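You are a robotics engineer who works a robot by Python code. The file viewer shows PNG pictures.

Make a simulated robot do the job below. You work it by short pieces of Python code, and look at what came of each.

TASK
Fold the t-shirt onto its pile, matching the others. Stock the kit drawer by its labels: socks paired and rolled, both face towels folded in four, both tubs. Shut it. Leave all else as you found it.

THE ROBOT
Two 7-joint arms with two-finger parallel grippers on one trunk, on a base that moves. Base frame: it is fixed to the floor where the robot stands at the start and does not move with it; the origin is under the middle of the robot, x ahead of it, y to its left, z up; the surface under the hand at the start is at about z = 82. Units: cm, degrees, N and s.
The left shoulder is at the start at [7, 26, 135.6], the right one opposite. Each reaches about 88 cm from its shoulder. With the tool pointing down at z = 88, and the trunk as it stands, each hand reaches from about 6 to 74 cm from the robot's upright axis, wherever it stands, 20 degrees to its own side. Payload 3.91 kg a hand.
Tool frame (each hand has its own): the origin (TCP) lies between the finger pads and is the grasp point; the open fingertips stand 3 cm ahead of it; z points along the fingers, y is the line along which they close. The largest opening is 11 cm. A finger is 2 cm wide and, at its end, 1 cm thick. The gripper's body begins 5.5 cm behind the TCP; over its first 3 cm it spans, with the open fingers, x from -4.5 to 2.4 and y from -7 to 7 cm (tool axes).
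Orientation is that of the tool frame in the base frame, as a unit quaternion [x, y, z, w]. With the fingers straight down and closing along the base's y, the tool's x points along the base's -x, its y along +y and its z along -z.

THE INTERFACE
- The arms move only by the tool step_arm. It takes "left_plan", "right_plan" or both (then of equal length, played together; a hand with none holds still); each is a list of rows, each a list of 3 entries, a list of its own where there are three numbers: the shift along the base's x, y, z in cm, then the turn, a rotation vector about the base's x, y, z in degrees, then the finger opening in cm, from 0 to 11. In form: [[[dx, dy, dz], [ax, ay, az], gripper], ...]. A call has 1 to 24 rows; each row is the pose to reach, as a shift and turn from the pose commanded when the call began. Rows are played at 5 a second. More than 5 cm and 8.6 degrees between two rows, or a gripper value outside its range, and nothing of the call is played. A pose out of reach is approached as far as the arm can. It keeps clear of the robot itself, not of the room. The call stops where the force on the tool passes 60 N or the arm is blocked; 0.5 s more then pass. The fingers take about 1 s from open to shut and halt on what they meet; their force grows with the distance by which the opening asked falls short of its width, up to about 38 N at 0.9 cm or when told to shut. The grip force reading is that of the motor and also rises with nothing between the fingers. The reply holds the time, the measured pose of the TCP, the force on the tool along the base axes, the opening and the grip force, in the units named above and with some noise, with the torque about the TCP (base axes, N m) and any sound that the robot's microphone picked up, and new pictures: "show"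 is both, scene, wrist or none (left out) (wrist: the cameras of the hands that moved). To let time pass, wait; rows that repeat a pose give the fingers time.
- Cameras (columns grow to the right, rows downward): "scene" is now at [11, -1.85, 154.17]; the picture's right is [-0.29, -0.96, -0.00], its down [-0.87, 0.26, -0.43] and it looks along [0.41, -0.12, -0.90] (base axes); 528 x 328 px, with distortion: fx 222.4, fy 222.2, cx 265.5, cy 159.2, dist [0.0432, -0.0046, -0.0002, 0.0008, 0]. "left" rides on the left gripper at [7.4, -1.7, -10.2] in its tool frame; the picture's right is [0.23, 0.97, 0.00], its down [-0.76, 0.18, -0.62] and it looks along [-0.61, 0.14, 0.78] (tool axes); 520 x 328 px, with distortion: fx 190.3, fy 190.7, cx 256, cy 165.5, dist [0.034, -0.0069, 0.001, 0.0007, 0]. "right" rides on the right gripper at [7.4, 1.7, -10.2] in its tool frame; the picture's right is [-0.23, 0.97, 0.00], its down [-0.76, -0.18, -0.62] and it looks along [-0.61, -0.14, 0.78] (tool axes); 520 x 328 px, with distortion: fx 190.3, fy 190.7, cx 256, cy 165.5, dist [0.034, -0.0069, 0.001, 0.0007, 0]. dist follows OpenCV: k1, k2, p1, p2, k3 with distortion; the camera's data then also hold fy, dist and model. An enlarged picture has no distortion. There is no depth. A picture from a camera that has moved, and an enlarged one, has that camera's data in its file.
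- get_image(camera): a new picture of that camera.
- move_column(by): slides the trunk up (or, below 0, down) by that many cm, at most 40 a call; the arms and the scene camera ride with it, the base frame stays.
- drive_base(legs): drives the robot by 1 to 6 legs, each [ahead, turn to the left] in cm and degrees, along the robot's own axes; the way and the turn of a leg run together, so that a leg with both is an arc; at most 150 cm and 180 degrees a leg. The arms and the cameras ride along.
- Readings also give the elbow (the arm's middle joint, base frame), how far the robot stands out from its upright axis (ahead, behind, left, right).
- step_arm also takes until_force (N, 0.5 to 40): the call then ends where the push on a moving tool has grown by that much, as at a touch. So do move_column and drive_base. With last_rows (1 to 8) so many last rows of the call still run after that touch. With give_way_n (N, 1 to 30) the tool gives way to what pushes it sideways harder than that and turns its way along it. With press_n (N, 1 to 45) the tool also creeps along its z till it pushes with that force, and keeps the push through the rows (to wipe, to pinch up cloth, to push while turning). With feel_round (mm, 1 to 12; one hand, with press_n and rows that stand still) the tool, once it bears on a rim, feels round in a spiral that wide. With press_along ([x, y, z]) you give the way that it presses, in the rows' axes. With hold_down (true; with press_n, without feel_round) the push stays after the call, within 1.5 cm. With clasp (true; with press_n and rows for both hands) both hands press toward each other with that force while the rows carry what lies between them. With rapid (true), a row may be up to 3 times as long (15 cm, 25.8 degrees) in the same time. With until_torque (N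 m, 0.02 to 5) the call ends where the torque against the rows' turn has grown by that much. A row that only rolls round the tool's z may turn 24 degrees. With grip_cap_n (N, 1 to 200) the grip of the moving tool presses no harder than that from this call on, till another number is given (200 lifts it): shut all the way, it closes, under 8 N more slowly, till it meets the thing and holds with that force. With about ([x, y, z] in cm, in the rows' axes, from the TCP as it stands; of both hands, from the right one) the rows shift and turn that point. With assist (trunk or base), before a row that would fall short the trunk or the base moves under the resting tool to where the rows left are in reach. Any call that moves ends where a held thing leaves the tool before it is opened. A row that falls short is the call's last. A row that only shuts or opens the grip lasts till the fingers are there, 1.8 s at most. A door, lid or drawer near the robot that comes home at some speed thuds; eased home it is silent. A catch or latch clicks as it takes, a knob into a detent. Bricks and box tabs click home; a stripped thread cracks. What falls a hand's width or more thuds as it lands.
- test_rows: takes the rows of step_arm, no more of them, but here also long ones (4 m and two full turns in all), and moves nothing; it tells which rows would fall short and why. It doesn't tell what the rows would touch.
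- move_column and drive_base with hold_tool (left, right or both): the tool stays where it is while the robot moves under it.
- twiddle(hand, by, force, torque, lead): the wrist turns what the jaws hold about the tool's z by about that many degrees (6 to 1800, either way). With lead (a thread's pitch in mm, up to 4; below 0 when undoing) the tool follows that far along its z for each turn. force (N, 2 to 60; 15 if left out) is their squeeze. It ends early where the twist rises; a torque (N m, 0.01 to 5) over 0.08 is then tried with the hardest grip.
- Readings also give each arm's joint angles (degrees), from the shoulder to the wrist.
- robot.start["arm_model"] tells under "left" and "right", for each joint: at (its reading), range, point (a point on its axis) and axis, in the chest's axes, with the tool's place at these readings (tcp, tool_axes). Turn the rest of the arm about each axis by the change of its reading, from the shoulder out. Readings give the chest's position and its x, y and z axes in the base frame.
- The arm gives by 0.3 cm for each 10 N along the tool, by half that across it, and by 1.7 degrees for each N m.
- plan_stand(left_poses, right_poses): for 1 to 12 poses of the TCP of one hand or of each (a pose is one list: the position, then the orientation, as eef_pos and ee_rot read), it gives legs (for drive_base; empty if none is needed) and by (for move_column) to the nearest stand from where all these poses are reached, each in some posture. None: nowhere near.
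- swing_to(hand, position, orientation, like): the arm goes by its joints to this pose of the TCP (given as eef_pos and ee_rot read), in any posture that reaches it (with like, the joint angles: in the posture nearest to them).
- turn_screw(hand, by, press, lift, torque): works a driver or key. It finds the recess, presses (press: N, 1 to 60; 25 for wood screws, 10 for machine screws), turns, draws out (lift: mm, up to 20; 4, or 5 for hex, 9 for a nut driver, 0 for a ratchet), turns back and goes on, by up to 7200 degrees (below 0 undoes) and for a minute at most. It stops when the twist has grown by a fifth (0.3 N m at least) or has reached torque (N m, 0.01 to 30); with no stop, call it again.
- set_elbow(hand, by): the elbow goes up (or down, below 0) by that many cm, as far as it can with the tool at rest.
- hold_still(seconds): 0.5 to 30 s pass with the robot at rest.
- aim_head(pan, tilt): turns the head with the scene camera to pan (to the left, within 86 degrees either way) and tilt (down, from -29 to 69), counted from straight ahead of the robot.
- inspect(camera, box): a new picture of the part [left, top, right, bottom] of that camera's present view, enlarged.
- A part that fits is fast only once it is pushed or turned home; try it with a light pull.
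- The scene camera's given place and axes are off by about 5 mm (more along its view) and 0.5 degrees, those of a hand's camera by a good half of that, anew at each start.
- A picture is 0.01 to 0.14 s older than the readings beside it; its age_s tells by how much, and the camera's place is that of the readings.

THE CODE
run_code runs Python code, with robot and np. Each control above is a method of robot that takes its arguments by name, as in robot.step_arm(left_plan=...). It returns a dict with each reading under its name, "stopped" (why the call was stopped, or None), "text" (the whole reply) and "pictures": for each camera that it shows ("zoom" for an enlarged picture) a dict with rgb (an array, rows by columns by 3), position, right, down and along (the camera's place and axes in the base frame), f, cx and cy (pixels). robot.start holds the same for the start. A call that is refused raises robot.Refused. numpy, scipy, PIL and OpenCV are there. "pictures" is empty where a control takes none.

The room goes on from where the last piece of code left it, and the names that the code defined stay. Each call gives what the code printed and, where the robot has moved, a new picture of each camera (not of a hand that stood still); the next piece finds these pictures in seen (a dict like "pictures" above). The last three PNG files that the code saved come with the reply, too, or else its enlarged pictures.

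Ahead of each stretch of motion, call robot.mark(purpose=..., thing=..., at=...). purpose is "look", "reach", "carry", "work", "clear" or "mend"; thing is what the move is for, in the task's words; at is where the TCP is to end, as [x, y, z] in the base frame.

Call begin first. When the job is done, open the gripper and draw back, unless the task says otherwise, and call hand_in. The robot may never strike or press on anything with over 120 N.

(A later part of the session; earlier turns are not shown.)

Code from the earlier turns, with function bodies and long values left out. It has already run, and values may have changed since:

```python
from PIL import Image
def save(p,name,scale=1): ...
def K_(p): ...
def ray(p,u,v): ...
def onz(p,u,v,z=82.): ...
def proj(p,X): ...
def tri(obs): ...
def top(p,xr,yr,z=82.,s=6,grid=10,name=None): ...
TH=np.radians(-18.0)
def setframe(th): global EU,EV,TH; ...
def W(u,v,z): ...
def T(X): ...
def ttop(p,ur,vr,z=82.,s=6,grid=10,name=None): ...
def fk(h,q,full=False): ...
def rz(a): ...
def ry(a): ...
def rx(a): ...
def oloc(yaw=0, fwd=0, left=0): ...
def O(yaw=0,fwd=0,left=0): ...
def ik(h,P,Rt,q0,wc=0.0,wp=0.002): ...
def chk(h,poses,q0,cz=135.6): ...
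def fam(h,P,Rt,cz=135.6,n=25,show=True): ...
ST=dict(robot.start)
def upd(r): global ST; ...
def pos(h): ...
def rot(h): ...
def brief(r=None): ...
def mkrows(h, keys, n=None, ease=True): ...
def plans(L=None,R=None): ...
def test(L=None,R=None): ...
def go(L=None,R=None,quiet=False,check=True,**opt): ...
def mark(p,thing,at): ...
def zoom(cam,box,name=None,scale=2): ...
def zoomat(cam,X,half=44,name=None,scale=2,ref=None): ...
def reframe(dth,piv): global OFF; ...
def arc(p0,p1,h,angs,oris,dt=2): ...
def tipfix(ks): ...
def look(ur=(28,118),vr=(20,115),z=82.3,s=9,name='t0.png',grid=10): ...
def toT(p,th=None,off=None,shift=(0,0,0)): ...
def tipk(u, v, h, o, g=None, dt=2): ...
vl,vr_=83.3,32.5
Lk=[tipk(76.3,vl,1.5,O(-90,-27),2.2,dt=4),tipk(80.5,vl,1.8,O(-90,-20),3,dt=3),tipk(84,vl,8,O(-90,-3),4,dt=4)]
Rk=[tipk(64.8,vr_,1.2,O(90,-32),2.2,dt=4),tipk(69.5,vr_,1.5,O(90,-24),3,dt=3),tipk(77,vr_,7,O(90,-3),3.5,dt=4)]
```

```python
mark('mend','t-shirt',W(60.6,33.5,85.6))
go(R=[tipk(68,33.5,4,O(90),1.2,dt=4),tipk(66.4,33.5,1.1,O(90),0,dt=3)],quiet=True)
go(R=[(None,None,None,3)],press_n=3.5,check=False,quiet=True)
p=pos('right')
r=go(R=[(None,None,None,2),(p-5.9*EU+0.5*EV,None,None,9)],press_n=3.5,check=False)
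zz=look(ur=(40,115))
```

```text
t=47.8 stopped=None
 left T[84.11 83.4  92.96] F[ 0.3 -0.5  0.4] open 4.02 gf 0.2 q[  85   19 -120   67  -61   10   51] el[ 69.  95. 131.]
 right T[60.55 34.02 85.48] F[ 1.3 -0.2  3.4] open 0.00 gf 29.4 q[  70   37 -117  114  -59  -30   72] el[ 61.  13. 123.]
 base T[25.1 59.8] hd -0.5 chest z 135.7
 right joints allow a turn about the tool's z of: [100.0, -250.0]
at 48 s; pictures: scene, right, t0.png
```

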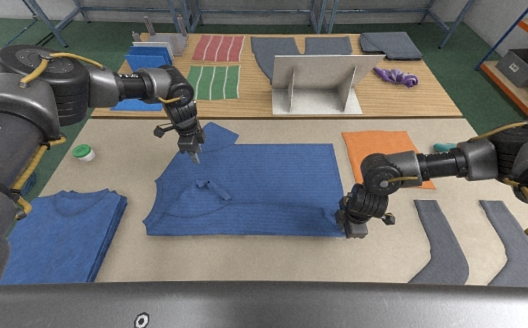

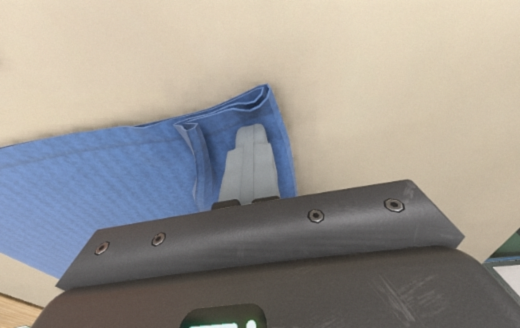

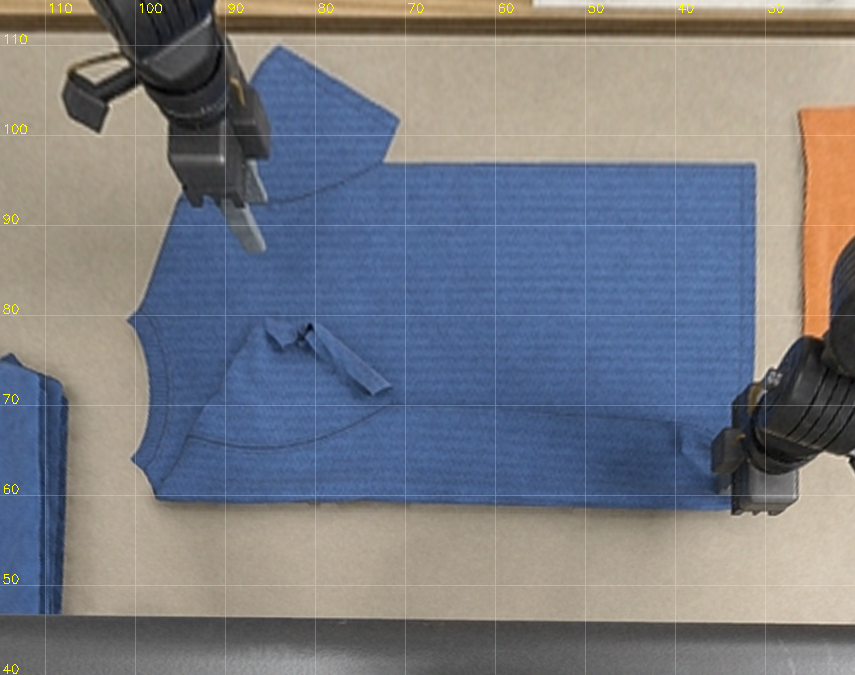

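```python
def chkT(h,keys,q0=None,cz=None,base=None):
    # keys in the base frame (pos,Rot,...), base=(u,v,heading in table frame)
    if base is None:
        b=ST['robot x, y, heading']; B=np.array([b[0],b[1],0.]); hd=b[2]
    else: B=W(base[0],base[1],0); hd=base[2]+np.degrees(TH)
    cz=cz or ST['chest position'][2]; q=np.array(ST[h+'_joint angles']) if q0 is None else q0
    for k in keys:
        P=rz(-hd).apply(np.array(k[0])-B)-[0,0,cz]; Rt=rz(-hd)*k[1]
        q,e,ea=ik(h,P,Rt,q,wp=0.004); el=fk(h,q,True)[2][3]
        print(h[0],np.round(T(k[0])),np.round(q).astype(int),'err %.1f %.1f'%(e,ea),'el',np.round(T(rz(hd).apply(el)+B+[0,0,cz])))
    return q
for cz in (122,116):
    print(cz)
    Lk=[tipk(90,84,8,O(-60,10)),tipk(100,84,6,O(-20,22)),tipk(107,84,0.3,O(0,28)),tipk(97,84,10,O(0,25)),tipk(86,84,20,O(0,25)),tipk(76,84,11,O(0,30)),tipk(66,84,1.5,O(0,30))]
    Rk=[tipk(80,33,8,O(90)),tipk(95,33,0.3,O(90)),tipk(86,33,8,O(90,15)),tipk(79,33,1.5,O(90,30))]
    chkT('left',Lk,cz=cz); chkT('right',Rk,cz=cz)
```

```text
122
l [89. 84. 93.] [  98   25 -113   77  -66    3   84] err 0.0 0.0 el [ 68.  99. 126.]
l [99. 84. 91.] [  89   19 -105   55  -59   -6  108] err 0.0 0.0 el [ 69.  95. 121.]
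l [106.  84.  85.] [  81    2 -130   18  -39   18  129] err 0.1 0.1 el [ 69.  85. 114.]
l [96. 84. 95.] [  98   25 -113   75  -57   -8  141] err 0.0 0.0 el [ 68.  99. 125.]
l [ 85.  84. 105.] [ 113   34 -113  107  -68   -8  163] err 0.0 0.0 el [ 63. 104. 134.]
l [74. 84. 96.] [ 86  44 -90 130 -84 -33 172] err 0.8 3.9 el [ 62. 109. 120.]
l [65. 84. 86.] [  98   32 -147  140  -35  -62  172] err 0.8 5.4 el [ 66. 104. 124.]
r [80. 33. 93.] [ 102   31 -116   95  -69    8   62] err 0.0 0.0 el [ 65.  16. 127.]
r [95. 33. 85.] [  88    3 -146   31  -51   44   45] err 0.0 0.1 el [ 70.  33. 118.]
r [85. 33. 93.] [ 105   30 -124   95  -55   -3   64] err 0.0 0.0 el [ 65.  17. 129.]
r [78. 33. 86.] [  90   40 -119  117  -53  -41   69] err 0.0 0.0 el [ 62.  11. 121.]
116
l [89. 84. 93.] [ 105   25 -115   80  -68    9   86] err 0.0 0.0 el [ 67.  99. 124.]
l [99. 84. 91.] [  97   20 -109   59  -62   -1  112] err 0.0 0.0 el [ 69.  96. 119.]
l [106.  84.  85.] [  86    7 -109   25  -52    4  115] err 0.0 0.0 el [ 70.  87. 112.]
l [96. 84. 95.] [ 100   26 -104   75  -66   -8  139] err 0.0 0.0 el [ 67. 100. 121.]
l [ 85.  84. 105.] [ 120   34 -111  106  -72   -1  162] err 0.0 0.0 el [ 62. 104. 132.]
l [74. 84. 96.] [101  45 -96 132 -80 -21 172] err 1.2 5.6 el [ 61. 110. 121.]
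l [65. 84. 86.] [ 110   35 -147  144  -37  -52  172] err 1.8 7.8 el [ 64. 106. 125.]
r [80. 33. 93.] [ 110   31 -118   97  -71   15   64] err 0.0 0.0 el [ 64.  16. 126.]
r [95. 33. 85.] [  95    5 -141   37  -58   42   41] err 0.0 0.1 el [ 70.  32. 117.]
r [85. 33. 93.] [ 111   31 -123   97  -60    2   65] err 0.0 0.0 el [ 64.  16. 127.]
r [78. 33. 86.] [ 100   39 -120  122  -60  -35   77] err 0.0 0.0 el [ 62.  12. 120.]
at 48 s; pictures: none, as the robot has not moved
```

```python
print('far sleeve tip from left cam',T(onz(seen['left'],466,141,82.3)) if 'left' in seen else None)
mark('reach','t-shirt',W(106,83.5,85.5))
go(R=[tipk(60.8,34,3,O(90),0.5,dt=2),tipk(70,33.5,7,O(90),2,dt=3),tipk(84,33,6,O(90),3.5,dt=4)],
   L=[tipk(86,83.5,8,O(-115,4),4,dt=4),tipk(88,83.5,8,O(-145,8),4,dt=5)],quiet=True)
r=upd(robot.move_column(by=-16,hold_tool='both'))
r=go(R=[tipk(91,33,4.5,O(90),3.5,dt=4),tipk(94.3,33,3,O(90),3.5,dt=3)],
   L=[tipk(99,83.5,6,O(-168,20),4,dt=4),tipk(106,83.5,3.5,O(-180,28),4,dt=3)])
Lw=robot.get_image(camera='left')['pictures']['left']; Rw=robot.get_image(camera='right')['pictures']['right']
a=ttop(Lw,[92,117],[70,97],z=82.3,s=20,grid=5); b=ttop(Rw,[82,107],[22,47],z=82.3,s=20,grid=5)
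Image.fromarray(np.hstack([a,b])).save('t1.png')
```

```text
far sleeve tip from left cam [108.05  84.82  82.3 ]
t=55.0 stopped=None
 left T[104.54  83.53  88.06] F[ 0.4 -0.7  0.5] open 4.02 gf 0.0 q[  91    9 -127   39  -43   10  -46] el[ 70.  89. 118.]
 right T[94.23 33.03 87.89] F[-0.3 -0.3  0.5] open 3.50 gf 0.1 q[  92    6 -129   32  -68   33   31] el[ 70.  32. 119.]
 base T[25.1 59.8] hd -0.5 chest z 119.6
 left joints allow a turn about the tool's z of: [140.0, -360.0]
 right joints allow a turn about the tool's z of: [150.0, -220.0]
at 55 s; pictures: scene, right, left, t1.png
```

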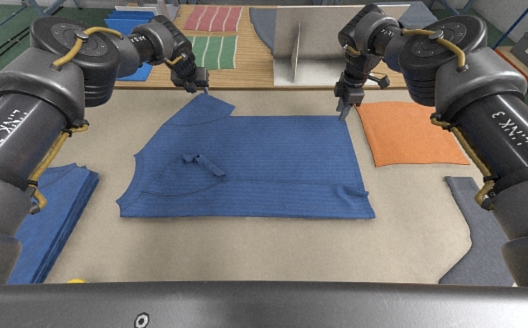

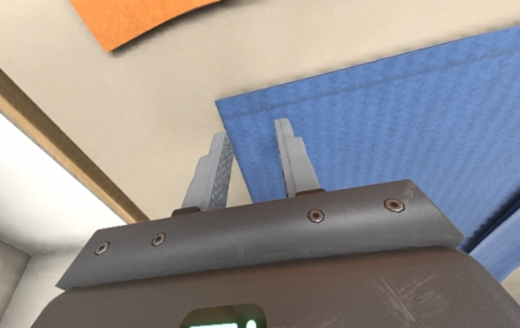

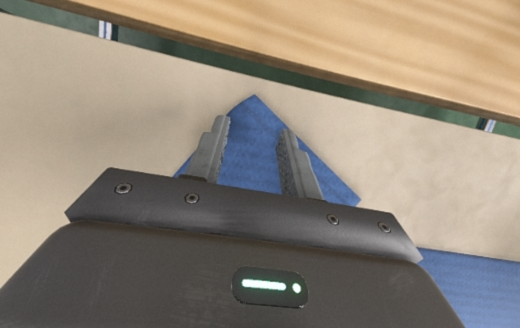

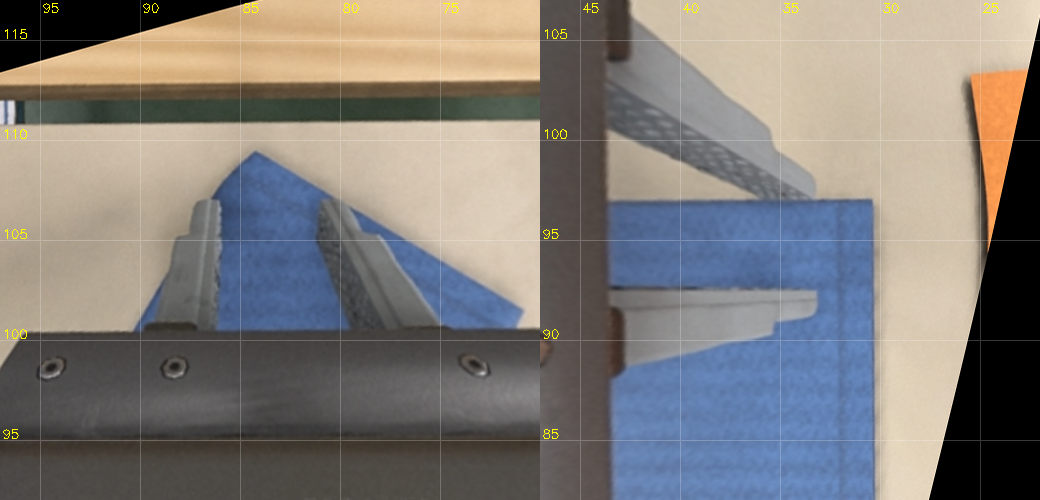

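```python
DOWN=[0,0,-1]
go(L=[tipk(107.3,83.5,1.3,O(-180,28),4,dt=3)],R=[tipk(94.65,32.4,0.8,O(90),3.5,dt=3)],quiet=True)
go(L=[(None,None,None,4)],R=[(None,None,None,4)],press_n=6,press_along=DOWN,check=False)
pl,pr=pos('left'),pos('right')
r=go(L=[(None,None,None,2),(pl,None,0,9),(None,None,0,2)],R=[(None,None,None,2),(pr-1.2*EU,None,0,9),(None,None,0,2)],press_n=6,press_along=DOWN,check=False)
zoom('left',[180,70,340,170],'zl.png',1.2);zoom('right',[180,70,340,170],'zr.png',1.2)
```

```text
t=57.5 stopped=None
 left T[105.89  83.46  85.29] F[-0.2 -0.7  5.2] open 4.02 gf 0.2 q[  84    3 -132   23  -39   18  -48] el[ 70.  85. 114.]
 right T[94.69 32.43 85.28] F[ 1.2 -0.8  5.7] open 3.49 gf 0.1 q[  88    2 -139   24  -63   43   32] el[ 70.  34. 116.]
 base T[25.1 59.8] hd -0.5 chest z 119.6
 left_mean force: [0.34, -0.95, 1.9]
 right_mean force: [0.86, -0.13, 2.76]
 left joints allow a turn about the tool's z of: [140.0, -230.0]
 right joints allow a turn about the tool's z of: [140.0, -220.0]
t=65.4 stopped=None
 left T[105.88  83.45  85.29] F[-0.1 -0.7  5.9] open 0.32 gf 38.1 q[  84    3 -132   22  -39   19  -48] el[ 70.  85. 114.]
 right T[93.42 32.46 85.29] F[ 1.2 -0.3  5.8] open 0.38 gf 10.0 q[  89    8 -125   34  -68   28   31] el[ 70.  30. 117.]
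 base T[25.1 59.8] hd -0.5 chest z 119.6
 left_mean force: [-0.06, -0.78, 5.86]
 right_mean force: [1.21, -0.38, 5.82]
 left joints allow a turn about the tool's z of: [140.0, -230.0]
 right joints allow a turn about the tool's z of: [150.0, -220.0]
at 65 s; pictures: scene, right, left, zl.png, zr.png
```

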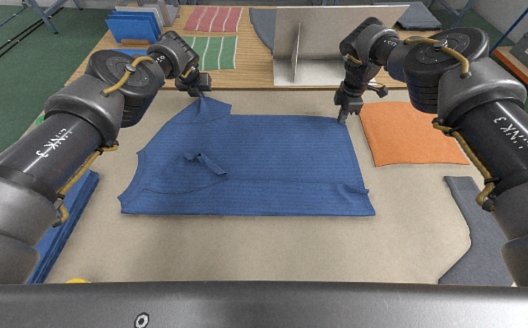

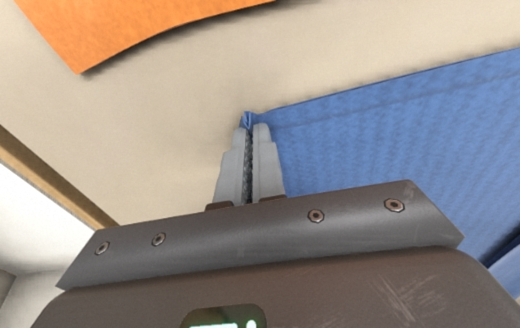

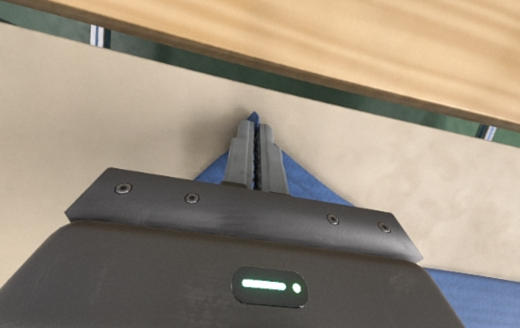

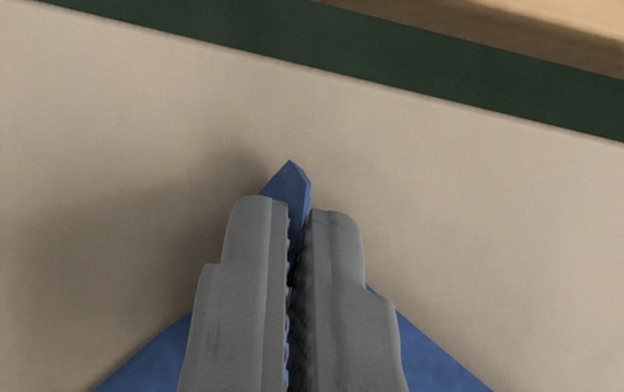

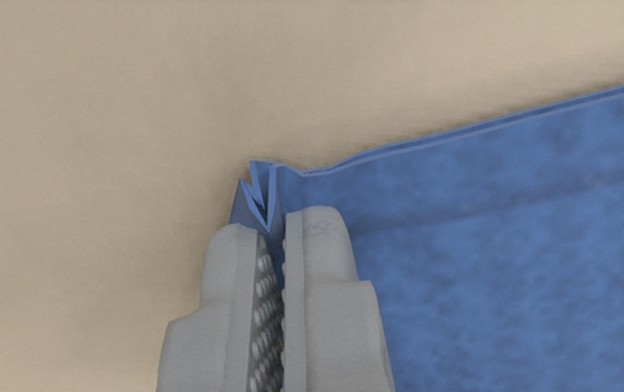

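```python
mark('work','t-shirt',W(67,83.5,87))
vl,vr_=83.5,32.4
Lk=[tipk(105.5,vl,2.5,O(-180,28),dt=2),tipk(97,vl,10.5,O(-180,26),dt=4),tipk(89,vl,17.5,O(-180,24),dt=4),tipk(84,vl,17.3,O(-180,24),dt=2),tipk(76.5,vl,10,O(-180,28),dt=5),tipk(68.8,vl,2.3,O(-180,32),dt=6)]
Rk=[tipk(92.8,vr_,1.5,O(90,0),dt=2),tipk(89.8,vr_,4.0,O(90,2),dt=4),tipk(87,vr_,6.2,O(90,5),dt=4),tipk(84.8,vr_,6.2,O(90,8),dt=2),tipk(82.5,vr_,4,O(90,16),dt=5),tipk(80.2,vr_,1.7,O(90,25),dt=6)]
r=go(L=Lk,R=Rk)
zz=look(ur=(45,105))
```

```text
t=70.6 stopped=None
 left T[67.22 83.51 86.49] F[ 0.6 -1.5  0.8] open 0.32 gf 37.3 q[  98   22 -134  141  -73  -55   30] el[ 68.  98. 122.]
 right T[78.97 32.38 86.14] F[ 0.1 -0.1  0.3] open 0.34 gf 8.7 q[  92   40 -113  113  -60  -30   68] el[ 62.  11. 120.]
 base T[25.1 59.8] hd -0.5 chest z 119.6
 left joints allow a turn about the tool's z of: [200.0, -150.0]
 right joints allow a turn about the tool's z of: [110.0, -240.0]
at 71 s; pictures: scene, right, left, t0.png
```

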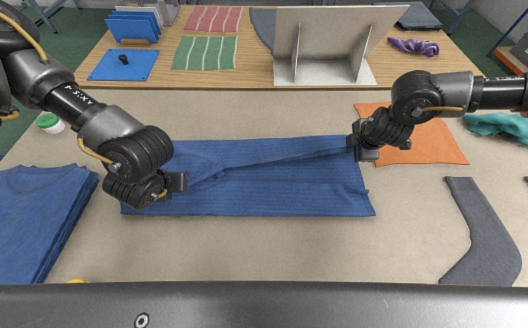

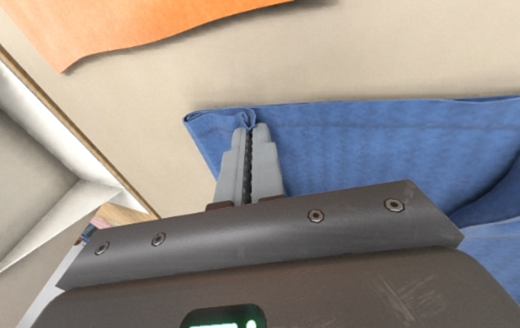

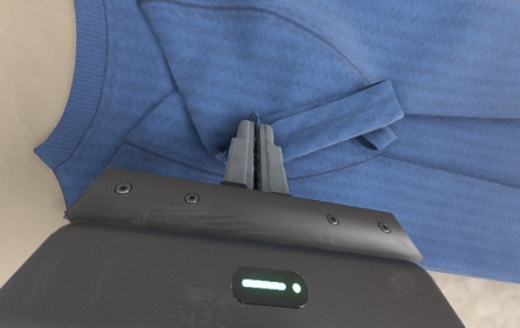

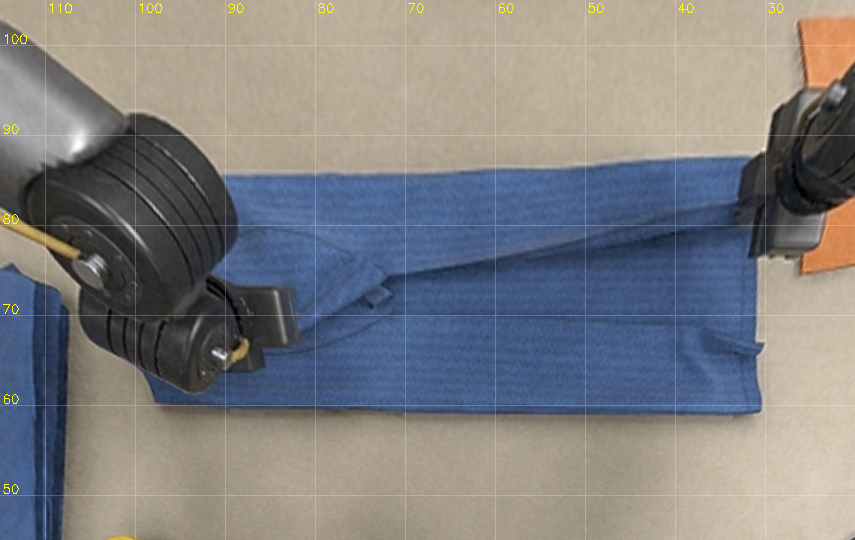

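```python
go(R=[tipk(78.8,vr_,2.2,O(90,25),dt=2),tipk(76.9,vr_,1.6,O(90,25),dt=3)],quiet=True)
mark('clear','t-shirt',W(70,83.5,96))
r=go(L=[tipk(68.6,vl,2.3,O(-180,32),3,dt=4),tipk(68.3,vl,5,O(-180,28),4,dt=2),tipk(68,vl-3,12,O(-170,12),4,dt=5)],
     R=[tipk(76.7,vr_,2.1,O(90,25),2,dt=4),tipk(76,vr_,5,O(90,20),3,dt=2),tipk(70,vr_-2,11,O(90,0),4,dt=5)])
zz=look(ur=(45,105))
```

```text
t=74.7 stopped=None
 left T[67.35 80.49 96.95] F[ 0.5 -1.1  0.7] open 4.01 gf 0.0 q[ 117   28 -120  137  -65   -7   24] el[ 64. 101. 134.]
 right T[69.92 30.39 95.95] F[-0.2  0.   0.2] open 3.84 gf 0.0 q[ 111   43 -116  122  -72    7   76] el[ 60.  10. 129.]
 base T[25.1 59.8] hd -0.5 chest z 119.6
 left joints allow a turn about the tool's z of: [190.0, -150.0]
 right joints allow a turn about the tool's z of: [90.0, -250.0]
at 75 s; pictures: scene, right, left, t0.png
```

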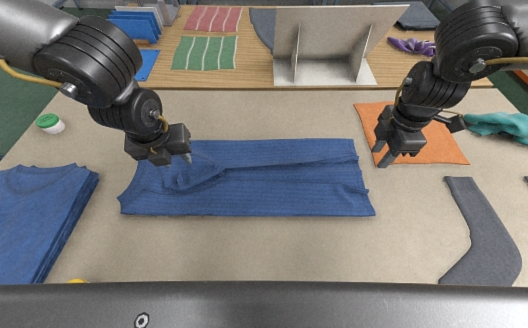

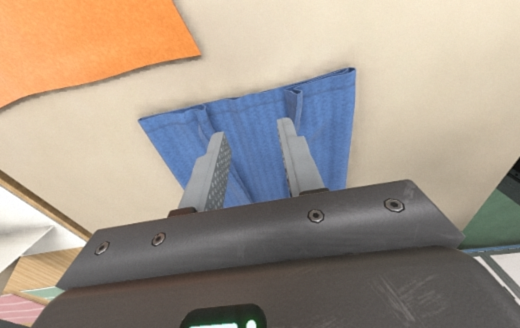

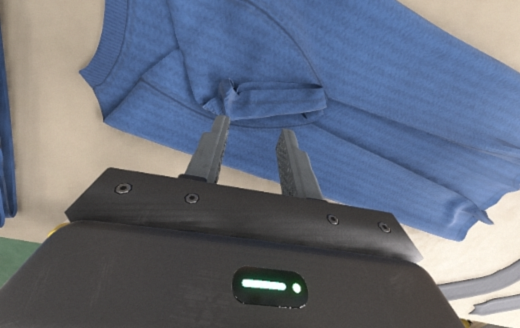

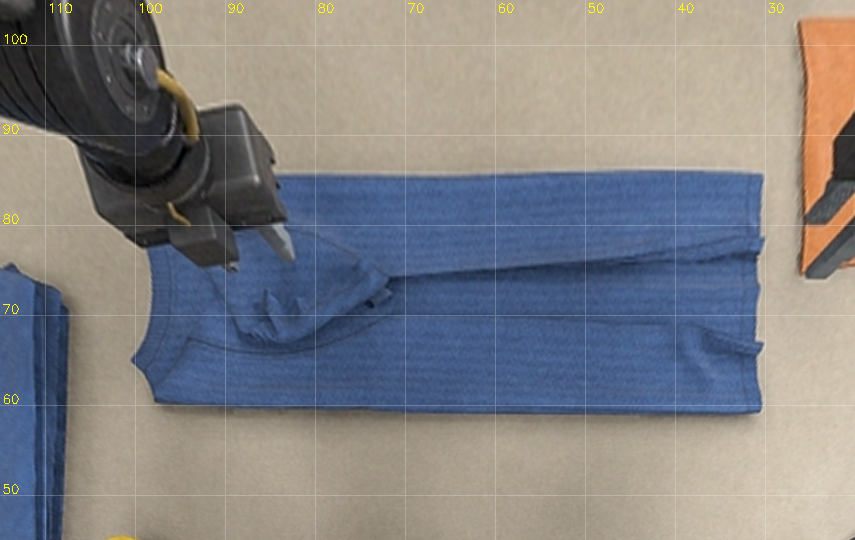

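```python
def segd(a0,a1,b0,b1):
    s=np.linspace(0,1,8)[:,None]; A=a0+(a1-a0)*s; B=b0+(b1-b0)*s
    return np.linalg.norm(A[:,None]-B[None],axis=2).min()
def caps(h,q):
    P,Rt,pts,_=fk(h,q,True); cam=P+Rt@np.array([7.4,0,-10.2])
    return [(pts[1],pts[3],6),(pts[3],pts[4],5),(pts[4],pts[5],5.5),(pts[5],P-7*Rt[:,2],4.5),(P-7*Rt[:,2]+5*Rt[:,1],P-7*Rt[:,2]-5*Rt[:,1],3),(cam,cam,2.5)]
def gap(ql,qr): return min(segd(a[0],a[1],b[0],b[1])-a[2]-b[2] for a in caps('left',ql) for b in caps('right',qr))
def sim2(seq,ql=None,qr=None,show=True):
    ql=np.array(ST['left_joint angles']) if ql is None else ql; qr=np.array(ST['right_joint angles']) if qr is None else qr; worst=0
    for base,cz,kl,kr in seq:
        B=W(base[0],base[1],0); hd=base[2]+np.degrees(TH); out=[]
        ql,el,eal=ik('left',rz(-hd).apply(kl[0]-B)-[0,0,cz],rz(-hd)*kl[1],ql,wp=0.004)
        qr,er,ear=ik('right',rz(-hd).apply(kr[0]-B)-[0,0,cz],rz(-hd)*kr[1],qr,wp=0.004)
        worst=max(worst,el,er,eal/3,ear/3)
        if show: print(base,cz,np.round(T(kl[0])).astype(int),'L',np.round(ql).astype(int),'%.1f %.1f'%(el,eal),'R',np.round(qr).astype(int),'%.1f %.1f'%(er,ear),'gap %.1f'%gap(ql,qr))
    return ql,qr,worst
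def hf(v,h,lean=0,yr=180): return tipk(82,v,h,O(180,0,lean)),tipk(62.5,v,h,O(yr,0,lean))
for b in [(25,60),(27,70)]:
    cz=130
    seq=[((*b,-20),cz,*hf(50,10)),((*b,-38),cz,*hf(34,0.5)),((*b,-38),cz,*hf(46,12)),((*b,-10),cz,*hf(46,12)),((*b,-10),cz,*hf(62,27)),((*b,-10),cz,*hf(72,25)),((*b,20),cz,*hf(72,25)),((*b,20),cz,*hf(85,12)),((*b,20),cz,*hf(95,2))]
    sim2(seq); print()
```

```text
(25, 60, -20) 130 [82 50 95] L [  96    6 -121   79  -61   11    4] 0.0 0.0 R [  96  -10 -116  104  -62    0    2] 0.0 0.0 gap 5.1
(25, 60, -38) 130 [82 34 86] L [  82    6 -120   56  -60    9    3] 0.0 0.0 R [  83   -9 -121   81  -59   -2  -37] 0.0 0.0 gap 5.1
(25, 60, -38) 130 [82 46 97] L [  98   29 -118   97  -65    4   15] 0.0 0.0 R [  95  -21 -110   89  -68    5  -18] 0.0 0.0 gap 5.1
(25, 60, -10) 130 [82 46 97] L [  95  -16 -124   52  -64   24   -7] 0.0 0.0 R [  98    7 -116  119  -64   -4    9] 0.0 0.0 gap 3.6
(25, 60, -10) 130 [ 82  62 112] L [ 116   11 -119   90  -66   26   -2] 0.0 0.0 R [ 118  -13 -102  105  -64   21   21] 0.0 0.0 gap 5.1
(25, 60, -10) 130 [ 82  72 110] L [ 117   24 -123  100  -65   20   -7] 0.0 0.0 R [107 -23 -93  90 -75  15  15] 1.2 4.6 gap 5.2
(25, 60, 20) 130 [ 82  72 110] L [ 112  -22 -130   55  -59   44  -28] 0.0 0.1 R [ 114    1 -105  117  -66   15   46] 0.0 0.0 gap -2.0
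(25, 60, 20) 130 [82 85 97] L [  96   -8 -128   55  -59   26  -41] 0.0 0.0 R [  97  -19 -114   82  -64   10   31] 0.0 0.0 gap -1.4
(25, 60, 20) 130 [82 95 87] L [  82   -4 -132   35  -57   27  -59] 0.0 0.0 R [ 64 -23 -82  47 -75 -29  -8] 2.4 9.3 gap -2.1

(27, 70, -20) 130 [82 50 95] L [  94  -10 -124   60  -61   20    4] 0.0 0.0 R [  97    5 -118  115  -62   -5   -3] 0.0 0.0 gap 5.1
(27, 70, -38) 130 [82 34 86] L [  77  -17 -147   21  -50   40    9] 0.3 1.1 R [  85    3 -122   83  -57   -1  -47] 0.0 0.0 gap 3.0
(27, 70, -38) 130 [82 46 97] L [ 100   11 -125   82  -58   14   19] 0.0 0.0 R [  97   -7 -113   98  -65    4  -23] 0.0 0.0 gap 5.1
(27, 70, -10) 130 [82 46 97] L [  89  -23 -111   42  -68   14  -11] 2.0 7.4 R [  99   22 -120  128  -64   -9    1] 0.0 0.0 gap 4.1
(27, 70, -10) 130 [ 82  62 112] L [ 113   -2 -114   78  -70   27    1] 0.0 0.0 R [ 119    1 -105  123  -62   17   23] 0.0 0.0 gap 5.1
(27, 70, -10) 130 [ 82  72 110] L [ 114   12 -118   96  -65   22    3] 0.0 0.0 R [ 118  -15 -104  109  -61   18   25] 0.0 0.0 gap 5.1
(27, 70, 20) 130 [ 82  72 110] L [ 105  -23 -104   56  -75   21  -28] 1.6 6.0 R [ 120   11 -111  138  -59   10   55] 0.0 0.0 gap 2.5
(27, 70, 20) 130 [82 85 97] L [  93  -15 -118   55  -68   18  -37] 0.0 0.0 R [ 100   -8 -117  108  -60    1   45] 0.0 0.0 gap 0.3
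(27, 70, 20) 130 [82 95 87] L [  82   -7 -121   48  -62   13  -50] 0.0 0.0 R [  82  -21 -117   72  -64    0   25] 0.0 0.0 gap -0.9
at 75 s; pictures: none, as the robot has not moved
```

```python
def hf(v,h,ll,lr): return tipk(82.3,v,h,O(-90,0,ll)),tipk(62,v,h,O(90,0,lr))
b=(25.1,59.8); cz=130
for h1,h2 in [(-16,14),(-12,12)]:
    seq=[((*b,h1),cz,*hf(55,10,-15,5)),((*b,h1),cz,*hf(32,0.5,-27,0)),((*b,h1),cz,*hf(46,13,-27,10)),((*b,h1),cz,*hf(62,28,-27,22)),((*b,h2),cz,*hf(62,28,-27,22)),((*b,h2),cz,*hf(72,26,-27,25)),((*b,h2),cz,*hf(85,13,-27,28)),((*b,h2),cz,*hf(96.3,2.3,-27,30))]
    sim2(seq); print()
Rw=seen['right']; Lw=seen['left']
a=ttop(Lw,[52,92],[80,112],z=82.5,s=14,grid=5); b_=ttop(Rw,[52,92],[22,47],z=82.5,s=14,grid=5)
Image.fromarray(np.hstack([a,b_])).save('t1.png')
```

```text
(25.1, 59.8, -16) 130 [82 56 95] L [  88   23 -107   90  -57    0   83] 0.0 0.0 R [  92   -8 -111  105  -64   -4   96] 0.0 0.0 gap 4.9
(25.1, 59.8, -16) 130 [82 33 85] L [  73  -12 -111   37  -40   13   72] 0.0 0.0 R [  83   20 -120  106  -60  -15   68] 0.0 0.0 gap 5.3
(25.1, 59.8, -16) 130 [82 47 98] L [  87   19 -102   86  -50    1   83] 0.0 0.0 R [  95   10 -110  117  -61   -4   89] 0.0 0.0 gap 6.1
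(25.1, 59.8, -16) 130 [ 82  63 113] L [ 105   43 -100  108  -59   14   86] 0.0 0.0 R [107  -2 -94 113 -57   9 104] 0.0 0.0 gap 7.2
(25.1, 59.8, 14) 130 [ 82  63 113] L [ 105   -4 -106   68  -53   33   69] 0.0 0.0 R [ 114   25 -102  142  -55   -2  132] 0.0 0.0 gap 7.2
(25.1, 59.8, 14) 130 [ 82  73 111] L [ 103    8 -108   73  -54   33   62] 0.0 0.0 R [ 109   11 -102  129  -54   -7  131] 0.0 0.0 gap 7.5
(25.1, 59.8, 14) 130 [82 86 98] L [  91   18 -114   66  -51   32   42] 0.0 0.0 R [  88   -5 -106  101  -49  -18  114] 0.0 0.0 gap 7.8
(25.1, 59.8, 14) 130 [82 98 87] L [  80   15 -126   37  -44   48   26] 0.0 0.0 R [  69  -20 -105   62  -43  -16   89] 0.0 0.0 gap 8.0

(25.1, 59.8, -12) 130 [82 56 95] L [  88   17 -107   85  -58    2   80] 0.0 0.0 R [  92   -5 -112  109  -64   -6  100] 0.0 0.0 gap 4.9
(25.1, 59.8, -12) 130 [82 33 85] L [  73  -21 -127   26  -33   26   80] 0.0 0.1 R [  83   25 -121  110  -60  -17   70] 0.0 0.0 gap 5.3
(25.1, 59.8, -12) 130 [82 47 98] L [  91   11 -112   82  -42    7   86] 0.0 0.0 R [  95   14 -110  121  -61   -6   92] 0.0 0.0 gap 6.1
(25.1, 59.8, -12) 130 [ 82  63 113] L [ 108   36 -106  104  -54   16   85] 0.0 0.0 R [108   1 -95 116 -57   8 108] 0.0 0.0 gap 7.2
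(25.1, 59.8, 12) 130 [ 82  63 113] L [ 106    0 -107   72  -51   32   72] 0.0 0.0 R [ 113   23 -101  140  -56   -1  130] 0.0 0.0 gap 7.2
(25.1, 59.8, 12) 130 [ 82  73 111] L [ 104   11 -109   77  -52   31   64] 0.0 0.0 R [ 108   10 -101  127  -54   -6  130] 0.0 0.0 gap 7.5
(25.1, 59.8, 12) 130 [82 86 98] L [  92   21 -114   69  -50   30   44] 0.0 0.0 R [  88   -7 -106   99  -49  -17  113] 0.0 0.0 gap 7.8
(25.1, 59.8, 12) 130 [82 98 87] L [  80   20 -123   42  -46   44   25] 0.0 0.0 R [  68  -22 -105   59  -43  -15   86] 0.0 0.0 gap 8.0
at 75 s; pictures: t1.png
```

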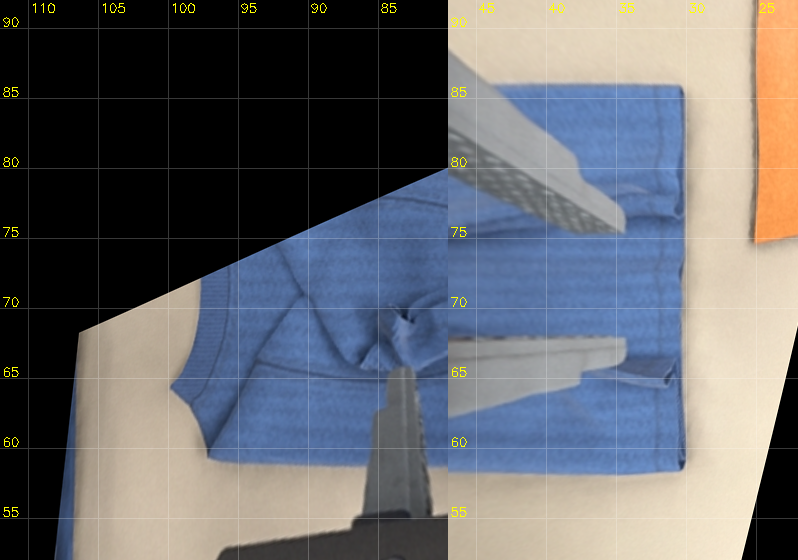

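```python
mark('reach','t-shirt',W(83.3,32.5,85.5))
r=upd(robot.move_column(by=11,hold_tool='both'))
r=upd(robot.drive_base(legs=[[0,-17]],hold_tool='right')); brief()
Lk=[tipk(78,57,10,O(-135,4,-10),3.5,dt=7),tipk(83,42,7,O(-100,0,-22),3.5,dt=6),tipk(83.3,31.6,3,O(-90,0,-27),3.5,dt=5)]
Rk=[tipk(62,31,7,O(90,0,0),3.5,dt=7),tipk(61,31.5,3,O(90,0,0),3.5,dt=6)]
r=go(L=Lk,R=Rk)
Lw=robot.get_image(camera='left')['pictures']['left']; Rw=robot.get_image(camera='right')['pictures']['right']
a=ttop(Lw,[70,95],[22,47],z=82.5,s=20,grid=5); b=ttop(Rw,[50,75],[22,47],z=82.5,s=20,grid=5)
Image.fromarray(np.hstack([a,b])).save('t1.png')
```

```text
t=80.5 stopped=None
 left T[71.62 67.16 96.9 ] F[ 0.2 -0.9  0.6] open 4.01 gf 0.0 q[ 100   26 -126  130  -62  -24   19] el[ 77.  86. 135.]
 right T[69.91 30.29 95.93] F[-0.4 -0.3  0.1] open 3.84 gf 0.1 q[  95   17 -116   96  -65    2   62] el[ 57.  14. 132.]
 base T[25.2 59.6] hd -17.6 chest z 130.6
t=84.6 stopped=None
 left T[83.21 32.95 87.68] F[ 0.5 -0.4  0.4] open 3.41 gf 0.1 q[  74   -9 -106   38  -45   10   69] el[ 70.  63. 120.]
 right T[61.   31.48 87.99] F[-0.2 -0.3  0.2] open 3.54 gf 0.1 q[  85   20 -120  109  -61  -14   69] el[ 55.  12. 126.]
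 base T[25.2 59.6] hd -17.6 chest z 130.7
 left joints allow a turn about the tool's z of: [280.0, -180.0]
 right joints allow a turn about the tool's z of: [100.0, -250.0]
at 85 s; pictures: scene, right, left, t1.png
```

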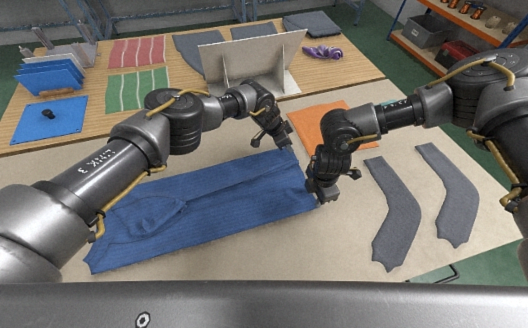

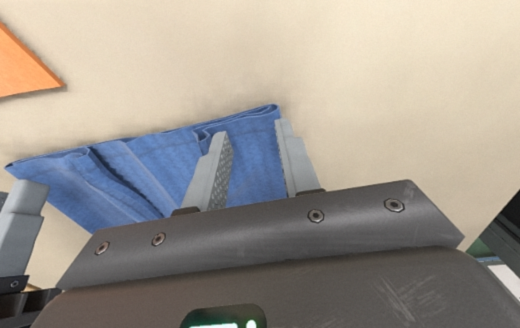

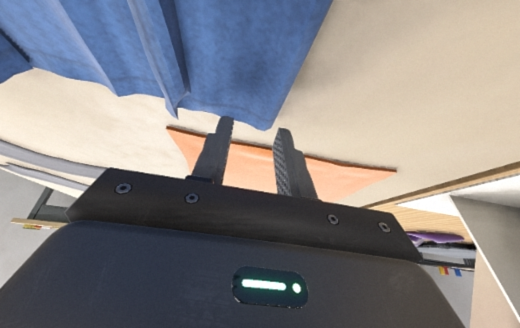

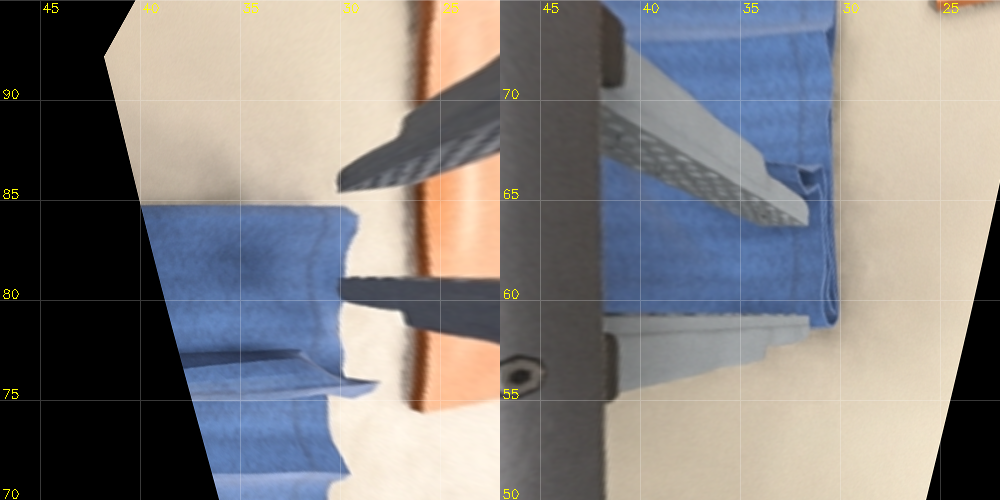

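```python
def pinch(L=None,R=None,n=6,rows=8,show=True):
    # L,R: shift (base frame) of each hand while it closes
    kw=dict(press_n=n,press_along=DOWN,check=False,quiet=True)
    go(L=[(None,None,None,4)] if L is not None else None,R=[(None,None,None,4)] if R is not None else None,**kw)
    k=lambda h,s:None if s is None else [(None,None,None,1),(pos(h)+s,None,0,rows),(None,None,0,2)]
    r=go(L=k('left',L),R=k('right',R),**kw); brief()
    if show:
        if L is not None: zoom('left',[180,70,340,170],'zl.png',1.2)
        if R is not None: zoom('right',[180,70,340,170],'zr.png',1.2)
    return r
go(L=[tipk(82.0,31.3,1.5,O(-90,0,-27),3.5,dt=3)],R=[tipk(61.25,31.6,1.1,O(90),3.5,dt=3)],quiet=True)
r=pinch(L=-1.1*EU,R=1.1*EU,n=7)
```

```text
t=90.6 stopped=None
 left T[81.   32.71 85.5 ] F[1.3 0.3 8.3] open 0.23 gf 38.0 q[  71   -8 -105   41  -43    6   69] el[ 70.  64. 118.]
 right T[62.28 31.65 85.47] F[-1.7  0.3  7.1] open 0.43 gf 37.8 q[  82   19 -120  103  -59  -15   65] el[ 55.  13. 124.]
 base T[25.2 59.6] hd -17.6 chest z 130.7
 left_mean force: [1.78, -0.56, 6.68]
 right_mean force: [-1.75, 0.39, 7.81]
 left joints allow a turn about the tool's z of: [280.0, -180.0]
 right joints allow a turn about the tool's z of: [110.0, -240.0]
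at 91 s; pictures: scene, right, left, zl.png, zr.png
```

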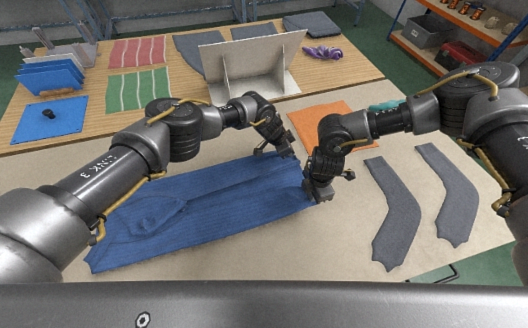

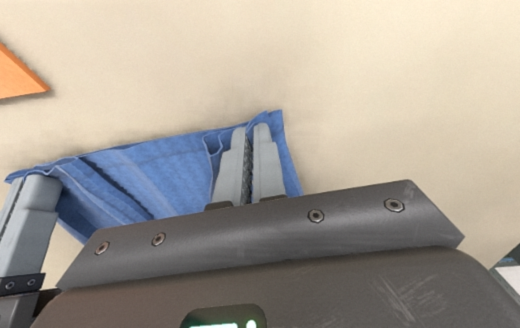

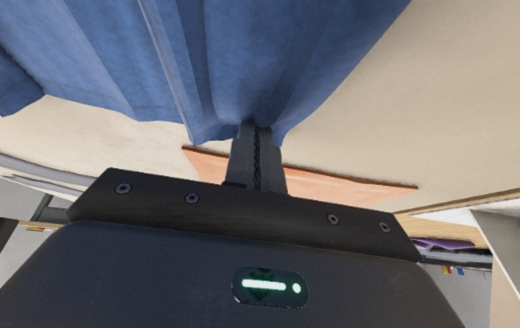

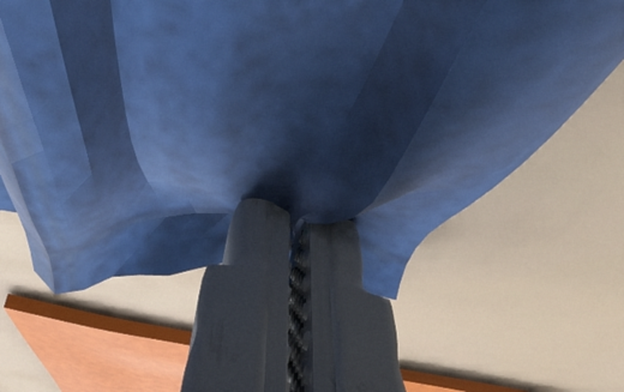

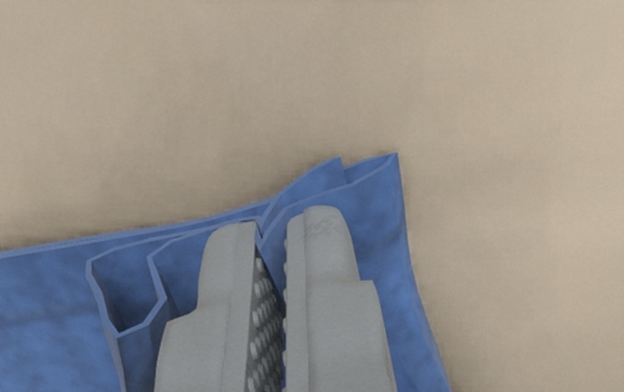

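```python
uL,uR=T(pos('left'))[0],T(pos('right'))[0]
mark('work','t-shirt',W(uL,96,87.5))
r=go(L=[tipk(uL,31.8,2.5,O(-90,0,-27),dt=2),tipk(uL,35.5,7,O(-90,0,-27),dt=3)],R=[tipk(uR,32,2.5,O(90,0,0),dt=2),tipk(uR,35.5,7,O(90,0,4),dt=3)])
zoom('left',[120,40,400,215],'zl.png',1.5);zoom('right',[40,40,360,240],'zr.png',1.5)
```

```text
t=92.0 stopped=None
 left T[80.95 36.84 91.34] F[ 0.4 -0.4 -0.1] open 0.23 gf 37.8 q[ 76   3 -99  63 -50  -1  76] el[ 74.  70. 121.]
 right T[62.36 35.31 91.79] F[ 0.2 -0.4 -0.1] open 0.42 gf 38.7 q[  88   18 -114  110  -64  -10   72] el[ 56.  13. 128.]
 base T[25.2 59.6] hd -17.6 chest z 130.7
 left joints allow a turn about the tool's z of: [280.0, -160.0]
 right joints allow a turn about the tool's z of: [100.0, -250.0]
at 92 s; pictures: scene, right, left, zl.png, zr.png
```

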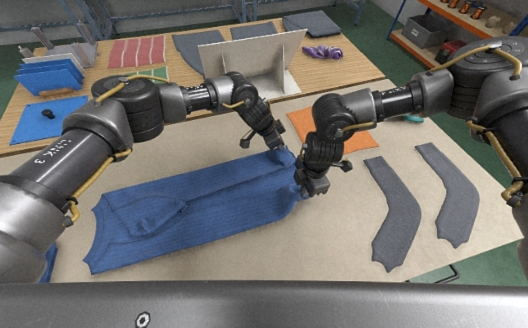

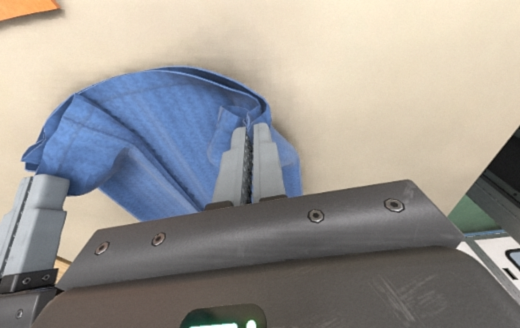

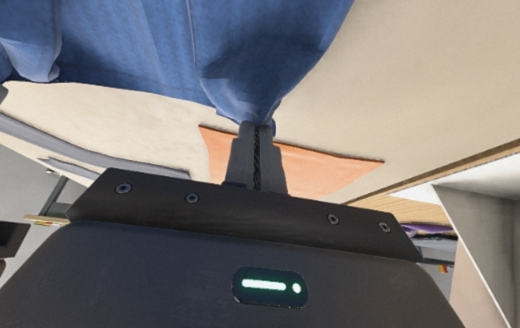

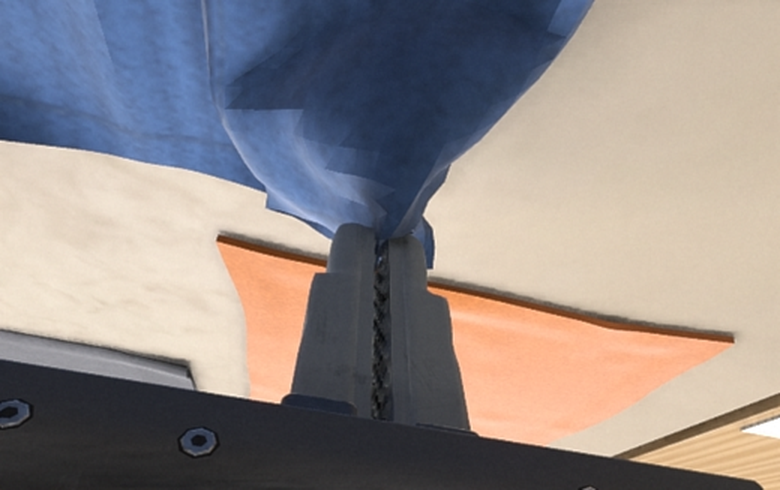

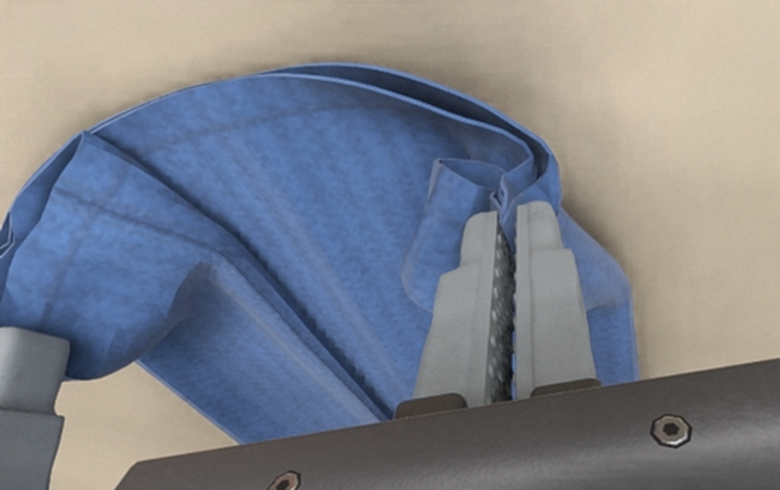

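```python
uc=71.7
r=go(L=[tipk(uc+11.5,39,9.5,O(-90,0,-27),dt=3),tipk(uc+13.7,44.5,14,O(-90,0,-27),dt=4)],R=[tipk(uc-11.5,39,9.5,O(90,0,6),dt=3),tipk(uc-13.7,44.5,14,O(90,0,10),dt=4)])
zoom('scene',[200,100,376,210],'zs.png',2)
```

```text
t=95.1 stopped=None
 left T[85.41 45.91 98.61] F[ 0.2 -0.5  0.2] open 0.23 gf 37.8 q[ 84  18 -96  77 -55   3  76] el[ 77.  80. 126.]
 right T[58.02 43.96 98.9 ] F[ 0.3 -0.4 -0.4] open 0.42 gf 38.2 q[  93   12 -107  125  -65   -8   93] el[ 58.  17. 132.]
 base T[25.2 59.6] hd -17.6 chest z 130.6
 left joints allow a turn about the tool's z of: [270.0, -110.0]
 right joints allow a turn about the tool's z of: [80.0, -260.0]
at 95 s; pictures: scene, right, left, zs.png
```

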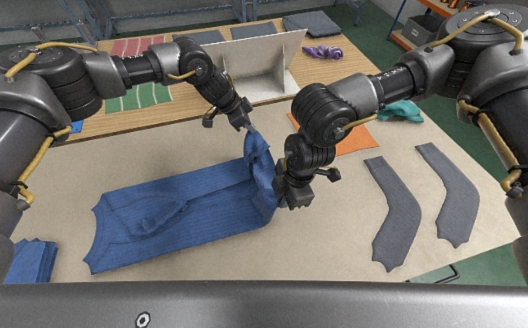

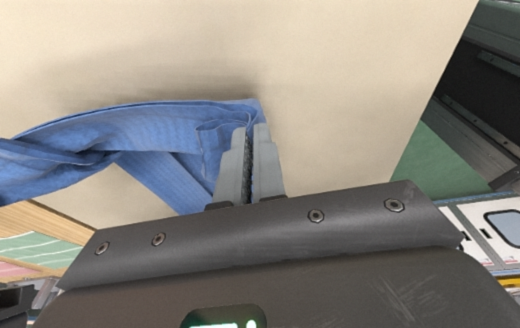

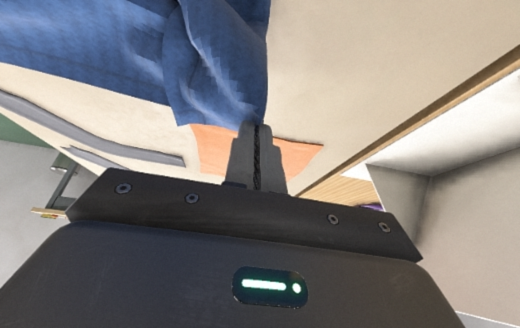

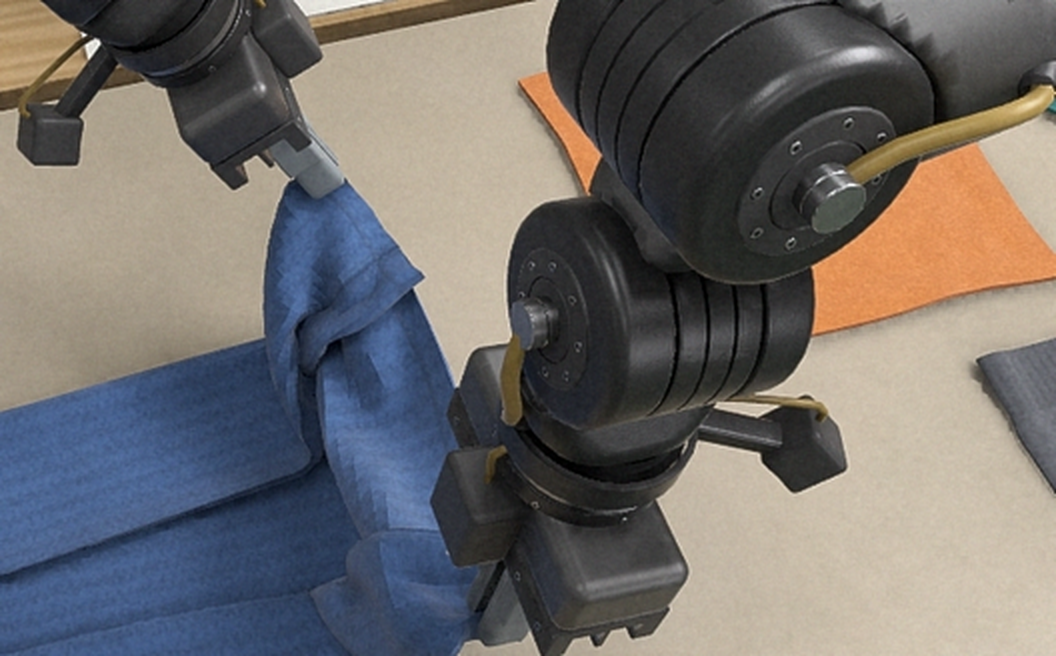

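```python
hs=14.6
def hk(v,h,hs,fl,lr,dt,ll=-27): return tipk(uc+hs,v,h,O(-90,fl,ll),dt=dt),tipk(uc-hs,v,h,O(90,0,lr),dt=dt)
ks=[hk(51,20.5,hs,3,15,4),hk(58,27,hs,6,20,4),hk(62,29,hs,8,22,3)]
k2=[hk(68,28.5,hs,10,24,3),hk(76,21,hs,12,26,4),hk(85,12,hs,12,28,5),hk(91.5,5.5,hs,12,30,4),hk(94.5,2.6,12,10,30,3)]
sim2([((25.2,59.6,15),130.7,*k) for k in [ks[-1]]+k2])
r=go(L=[k[0] for k in ks],R=[k[1] for k in ks],quiet=True)
r=upd(robot.drive_base(legs=[[0,32.5]],hold_tool='both')); brief()
test(L=[k[0] for k in k2],R=[k[1] for k in k2])
```

```text
(25.2, 59.6, 15) 130.7 [ 86  63 114] L [ 102   -5 -100   61  -57   24   63] 0.0 0.0 R [ 145    1 -144  144   -5   -5  133] 1.4 3.7 gap 11.8
(25.2, 59.6, 15) 130.7 [ 86  69 113] L [ 101    3 -101   70  -55   21   62] 0.0 0.0 R [ 135    2 -127  142  -21  -12  142] 0.0 0.0 gap 13.4
(25.2, 59.6, 15) 130.7 [ 86  77 106] L [  94   13 -103   73  -51   16   54] 0.0 0.0 R [ 114   -5 -119  128  -35  -19  139] 0.0 0.0 gap 13.2
(25.2, 59.6, 15) 130.7 [86 86 97] L [  85   19 -105   65  -47   18   40] 0.0 0.0 R [  91  -10 -114  106  -44  -23  124] 0.0 0.0 gap 13.3
(25.2, 59.6, 15) 130.7 [86 93 90] L [  79   19 -107   51  -45   25   28] 0.0 0.0 R [  74  -14 -108   86  -45  -25  105] 0.0 0.0 gap 13.4
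(25.2, 59.6, 15) 130.7 [83 96 87] L [  76   21 -106   48  -47   26   22] 0.0 0.0 R [  66  -16 -102   71  -45  -23   90] 0.0 0.0 gap 9.3
t=102.6 stopped=None
 left T[ 85.85  63.22 113.65] F[0.6 0.1 0.3] open 0.23 gf 38.3 q[ 99  11 -93  78 -63  13  69] el[ 67.  94. 136.]
 right T[ 57.04  60.88 113.77] F[ 0.7 -0.2 -0.3] open 0.42 gf 37.8 q[108  13 -89 141 -64  -1 136] el[ 70.  32. 142.]
 base T[24.8 59.7] hd 4.4 chest z 130.6
 cut short: leg 1
TEST: right hand would fall short: row 16, 17, 18, 19 (row 16: the arm would meet the robot's body; short by 0.4 cm and 0.0 degrees; no clear posture reaches the last pose from here; it does with the tool turned by [14.0, -4.0, 0.0] degrees about the base axes; with assist the robot looks for a place from which the rows are in reach)
at 103 s; pictures: scene, right, left
```

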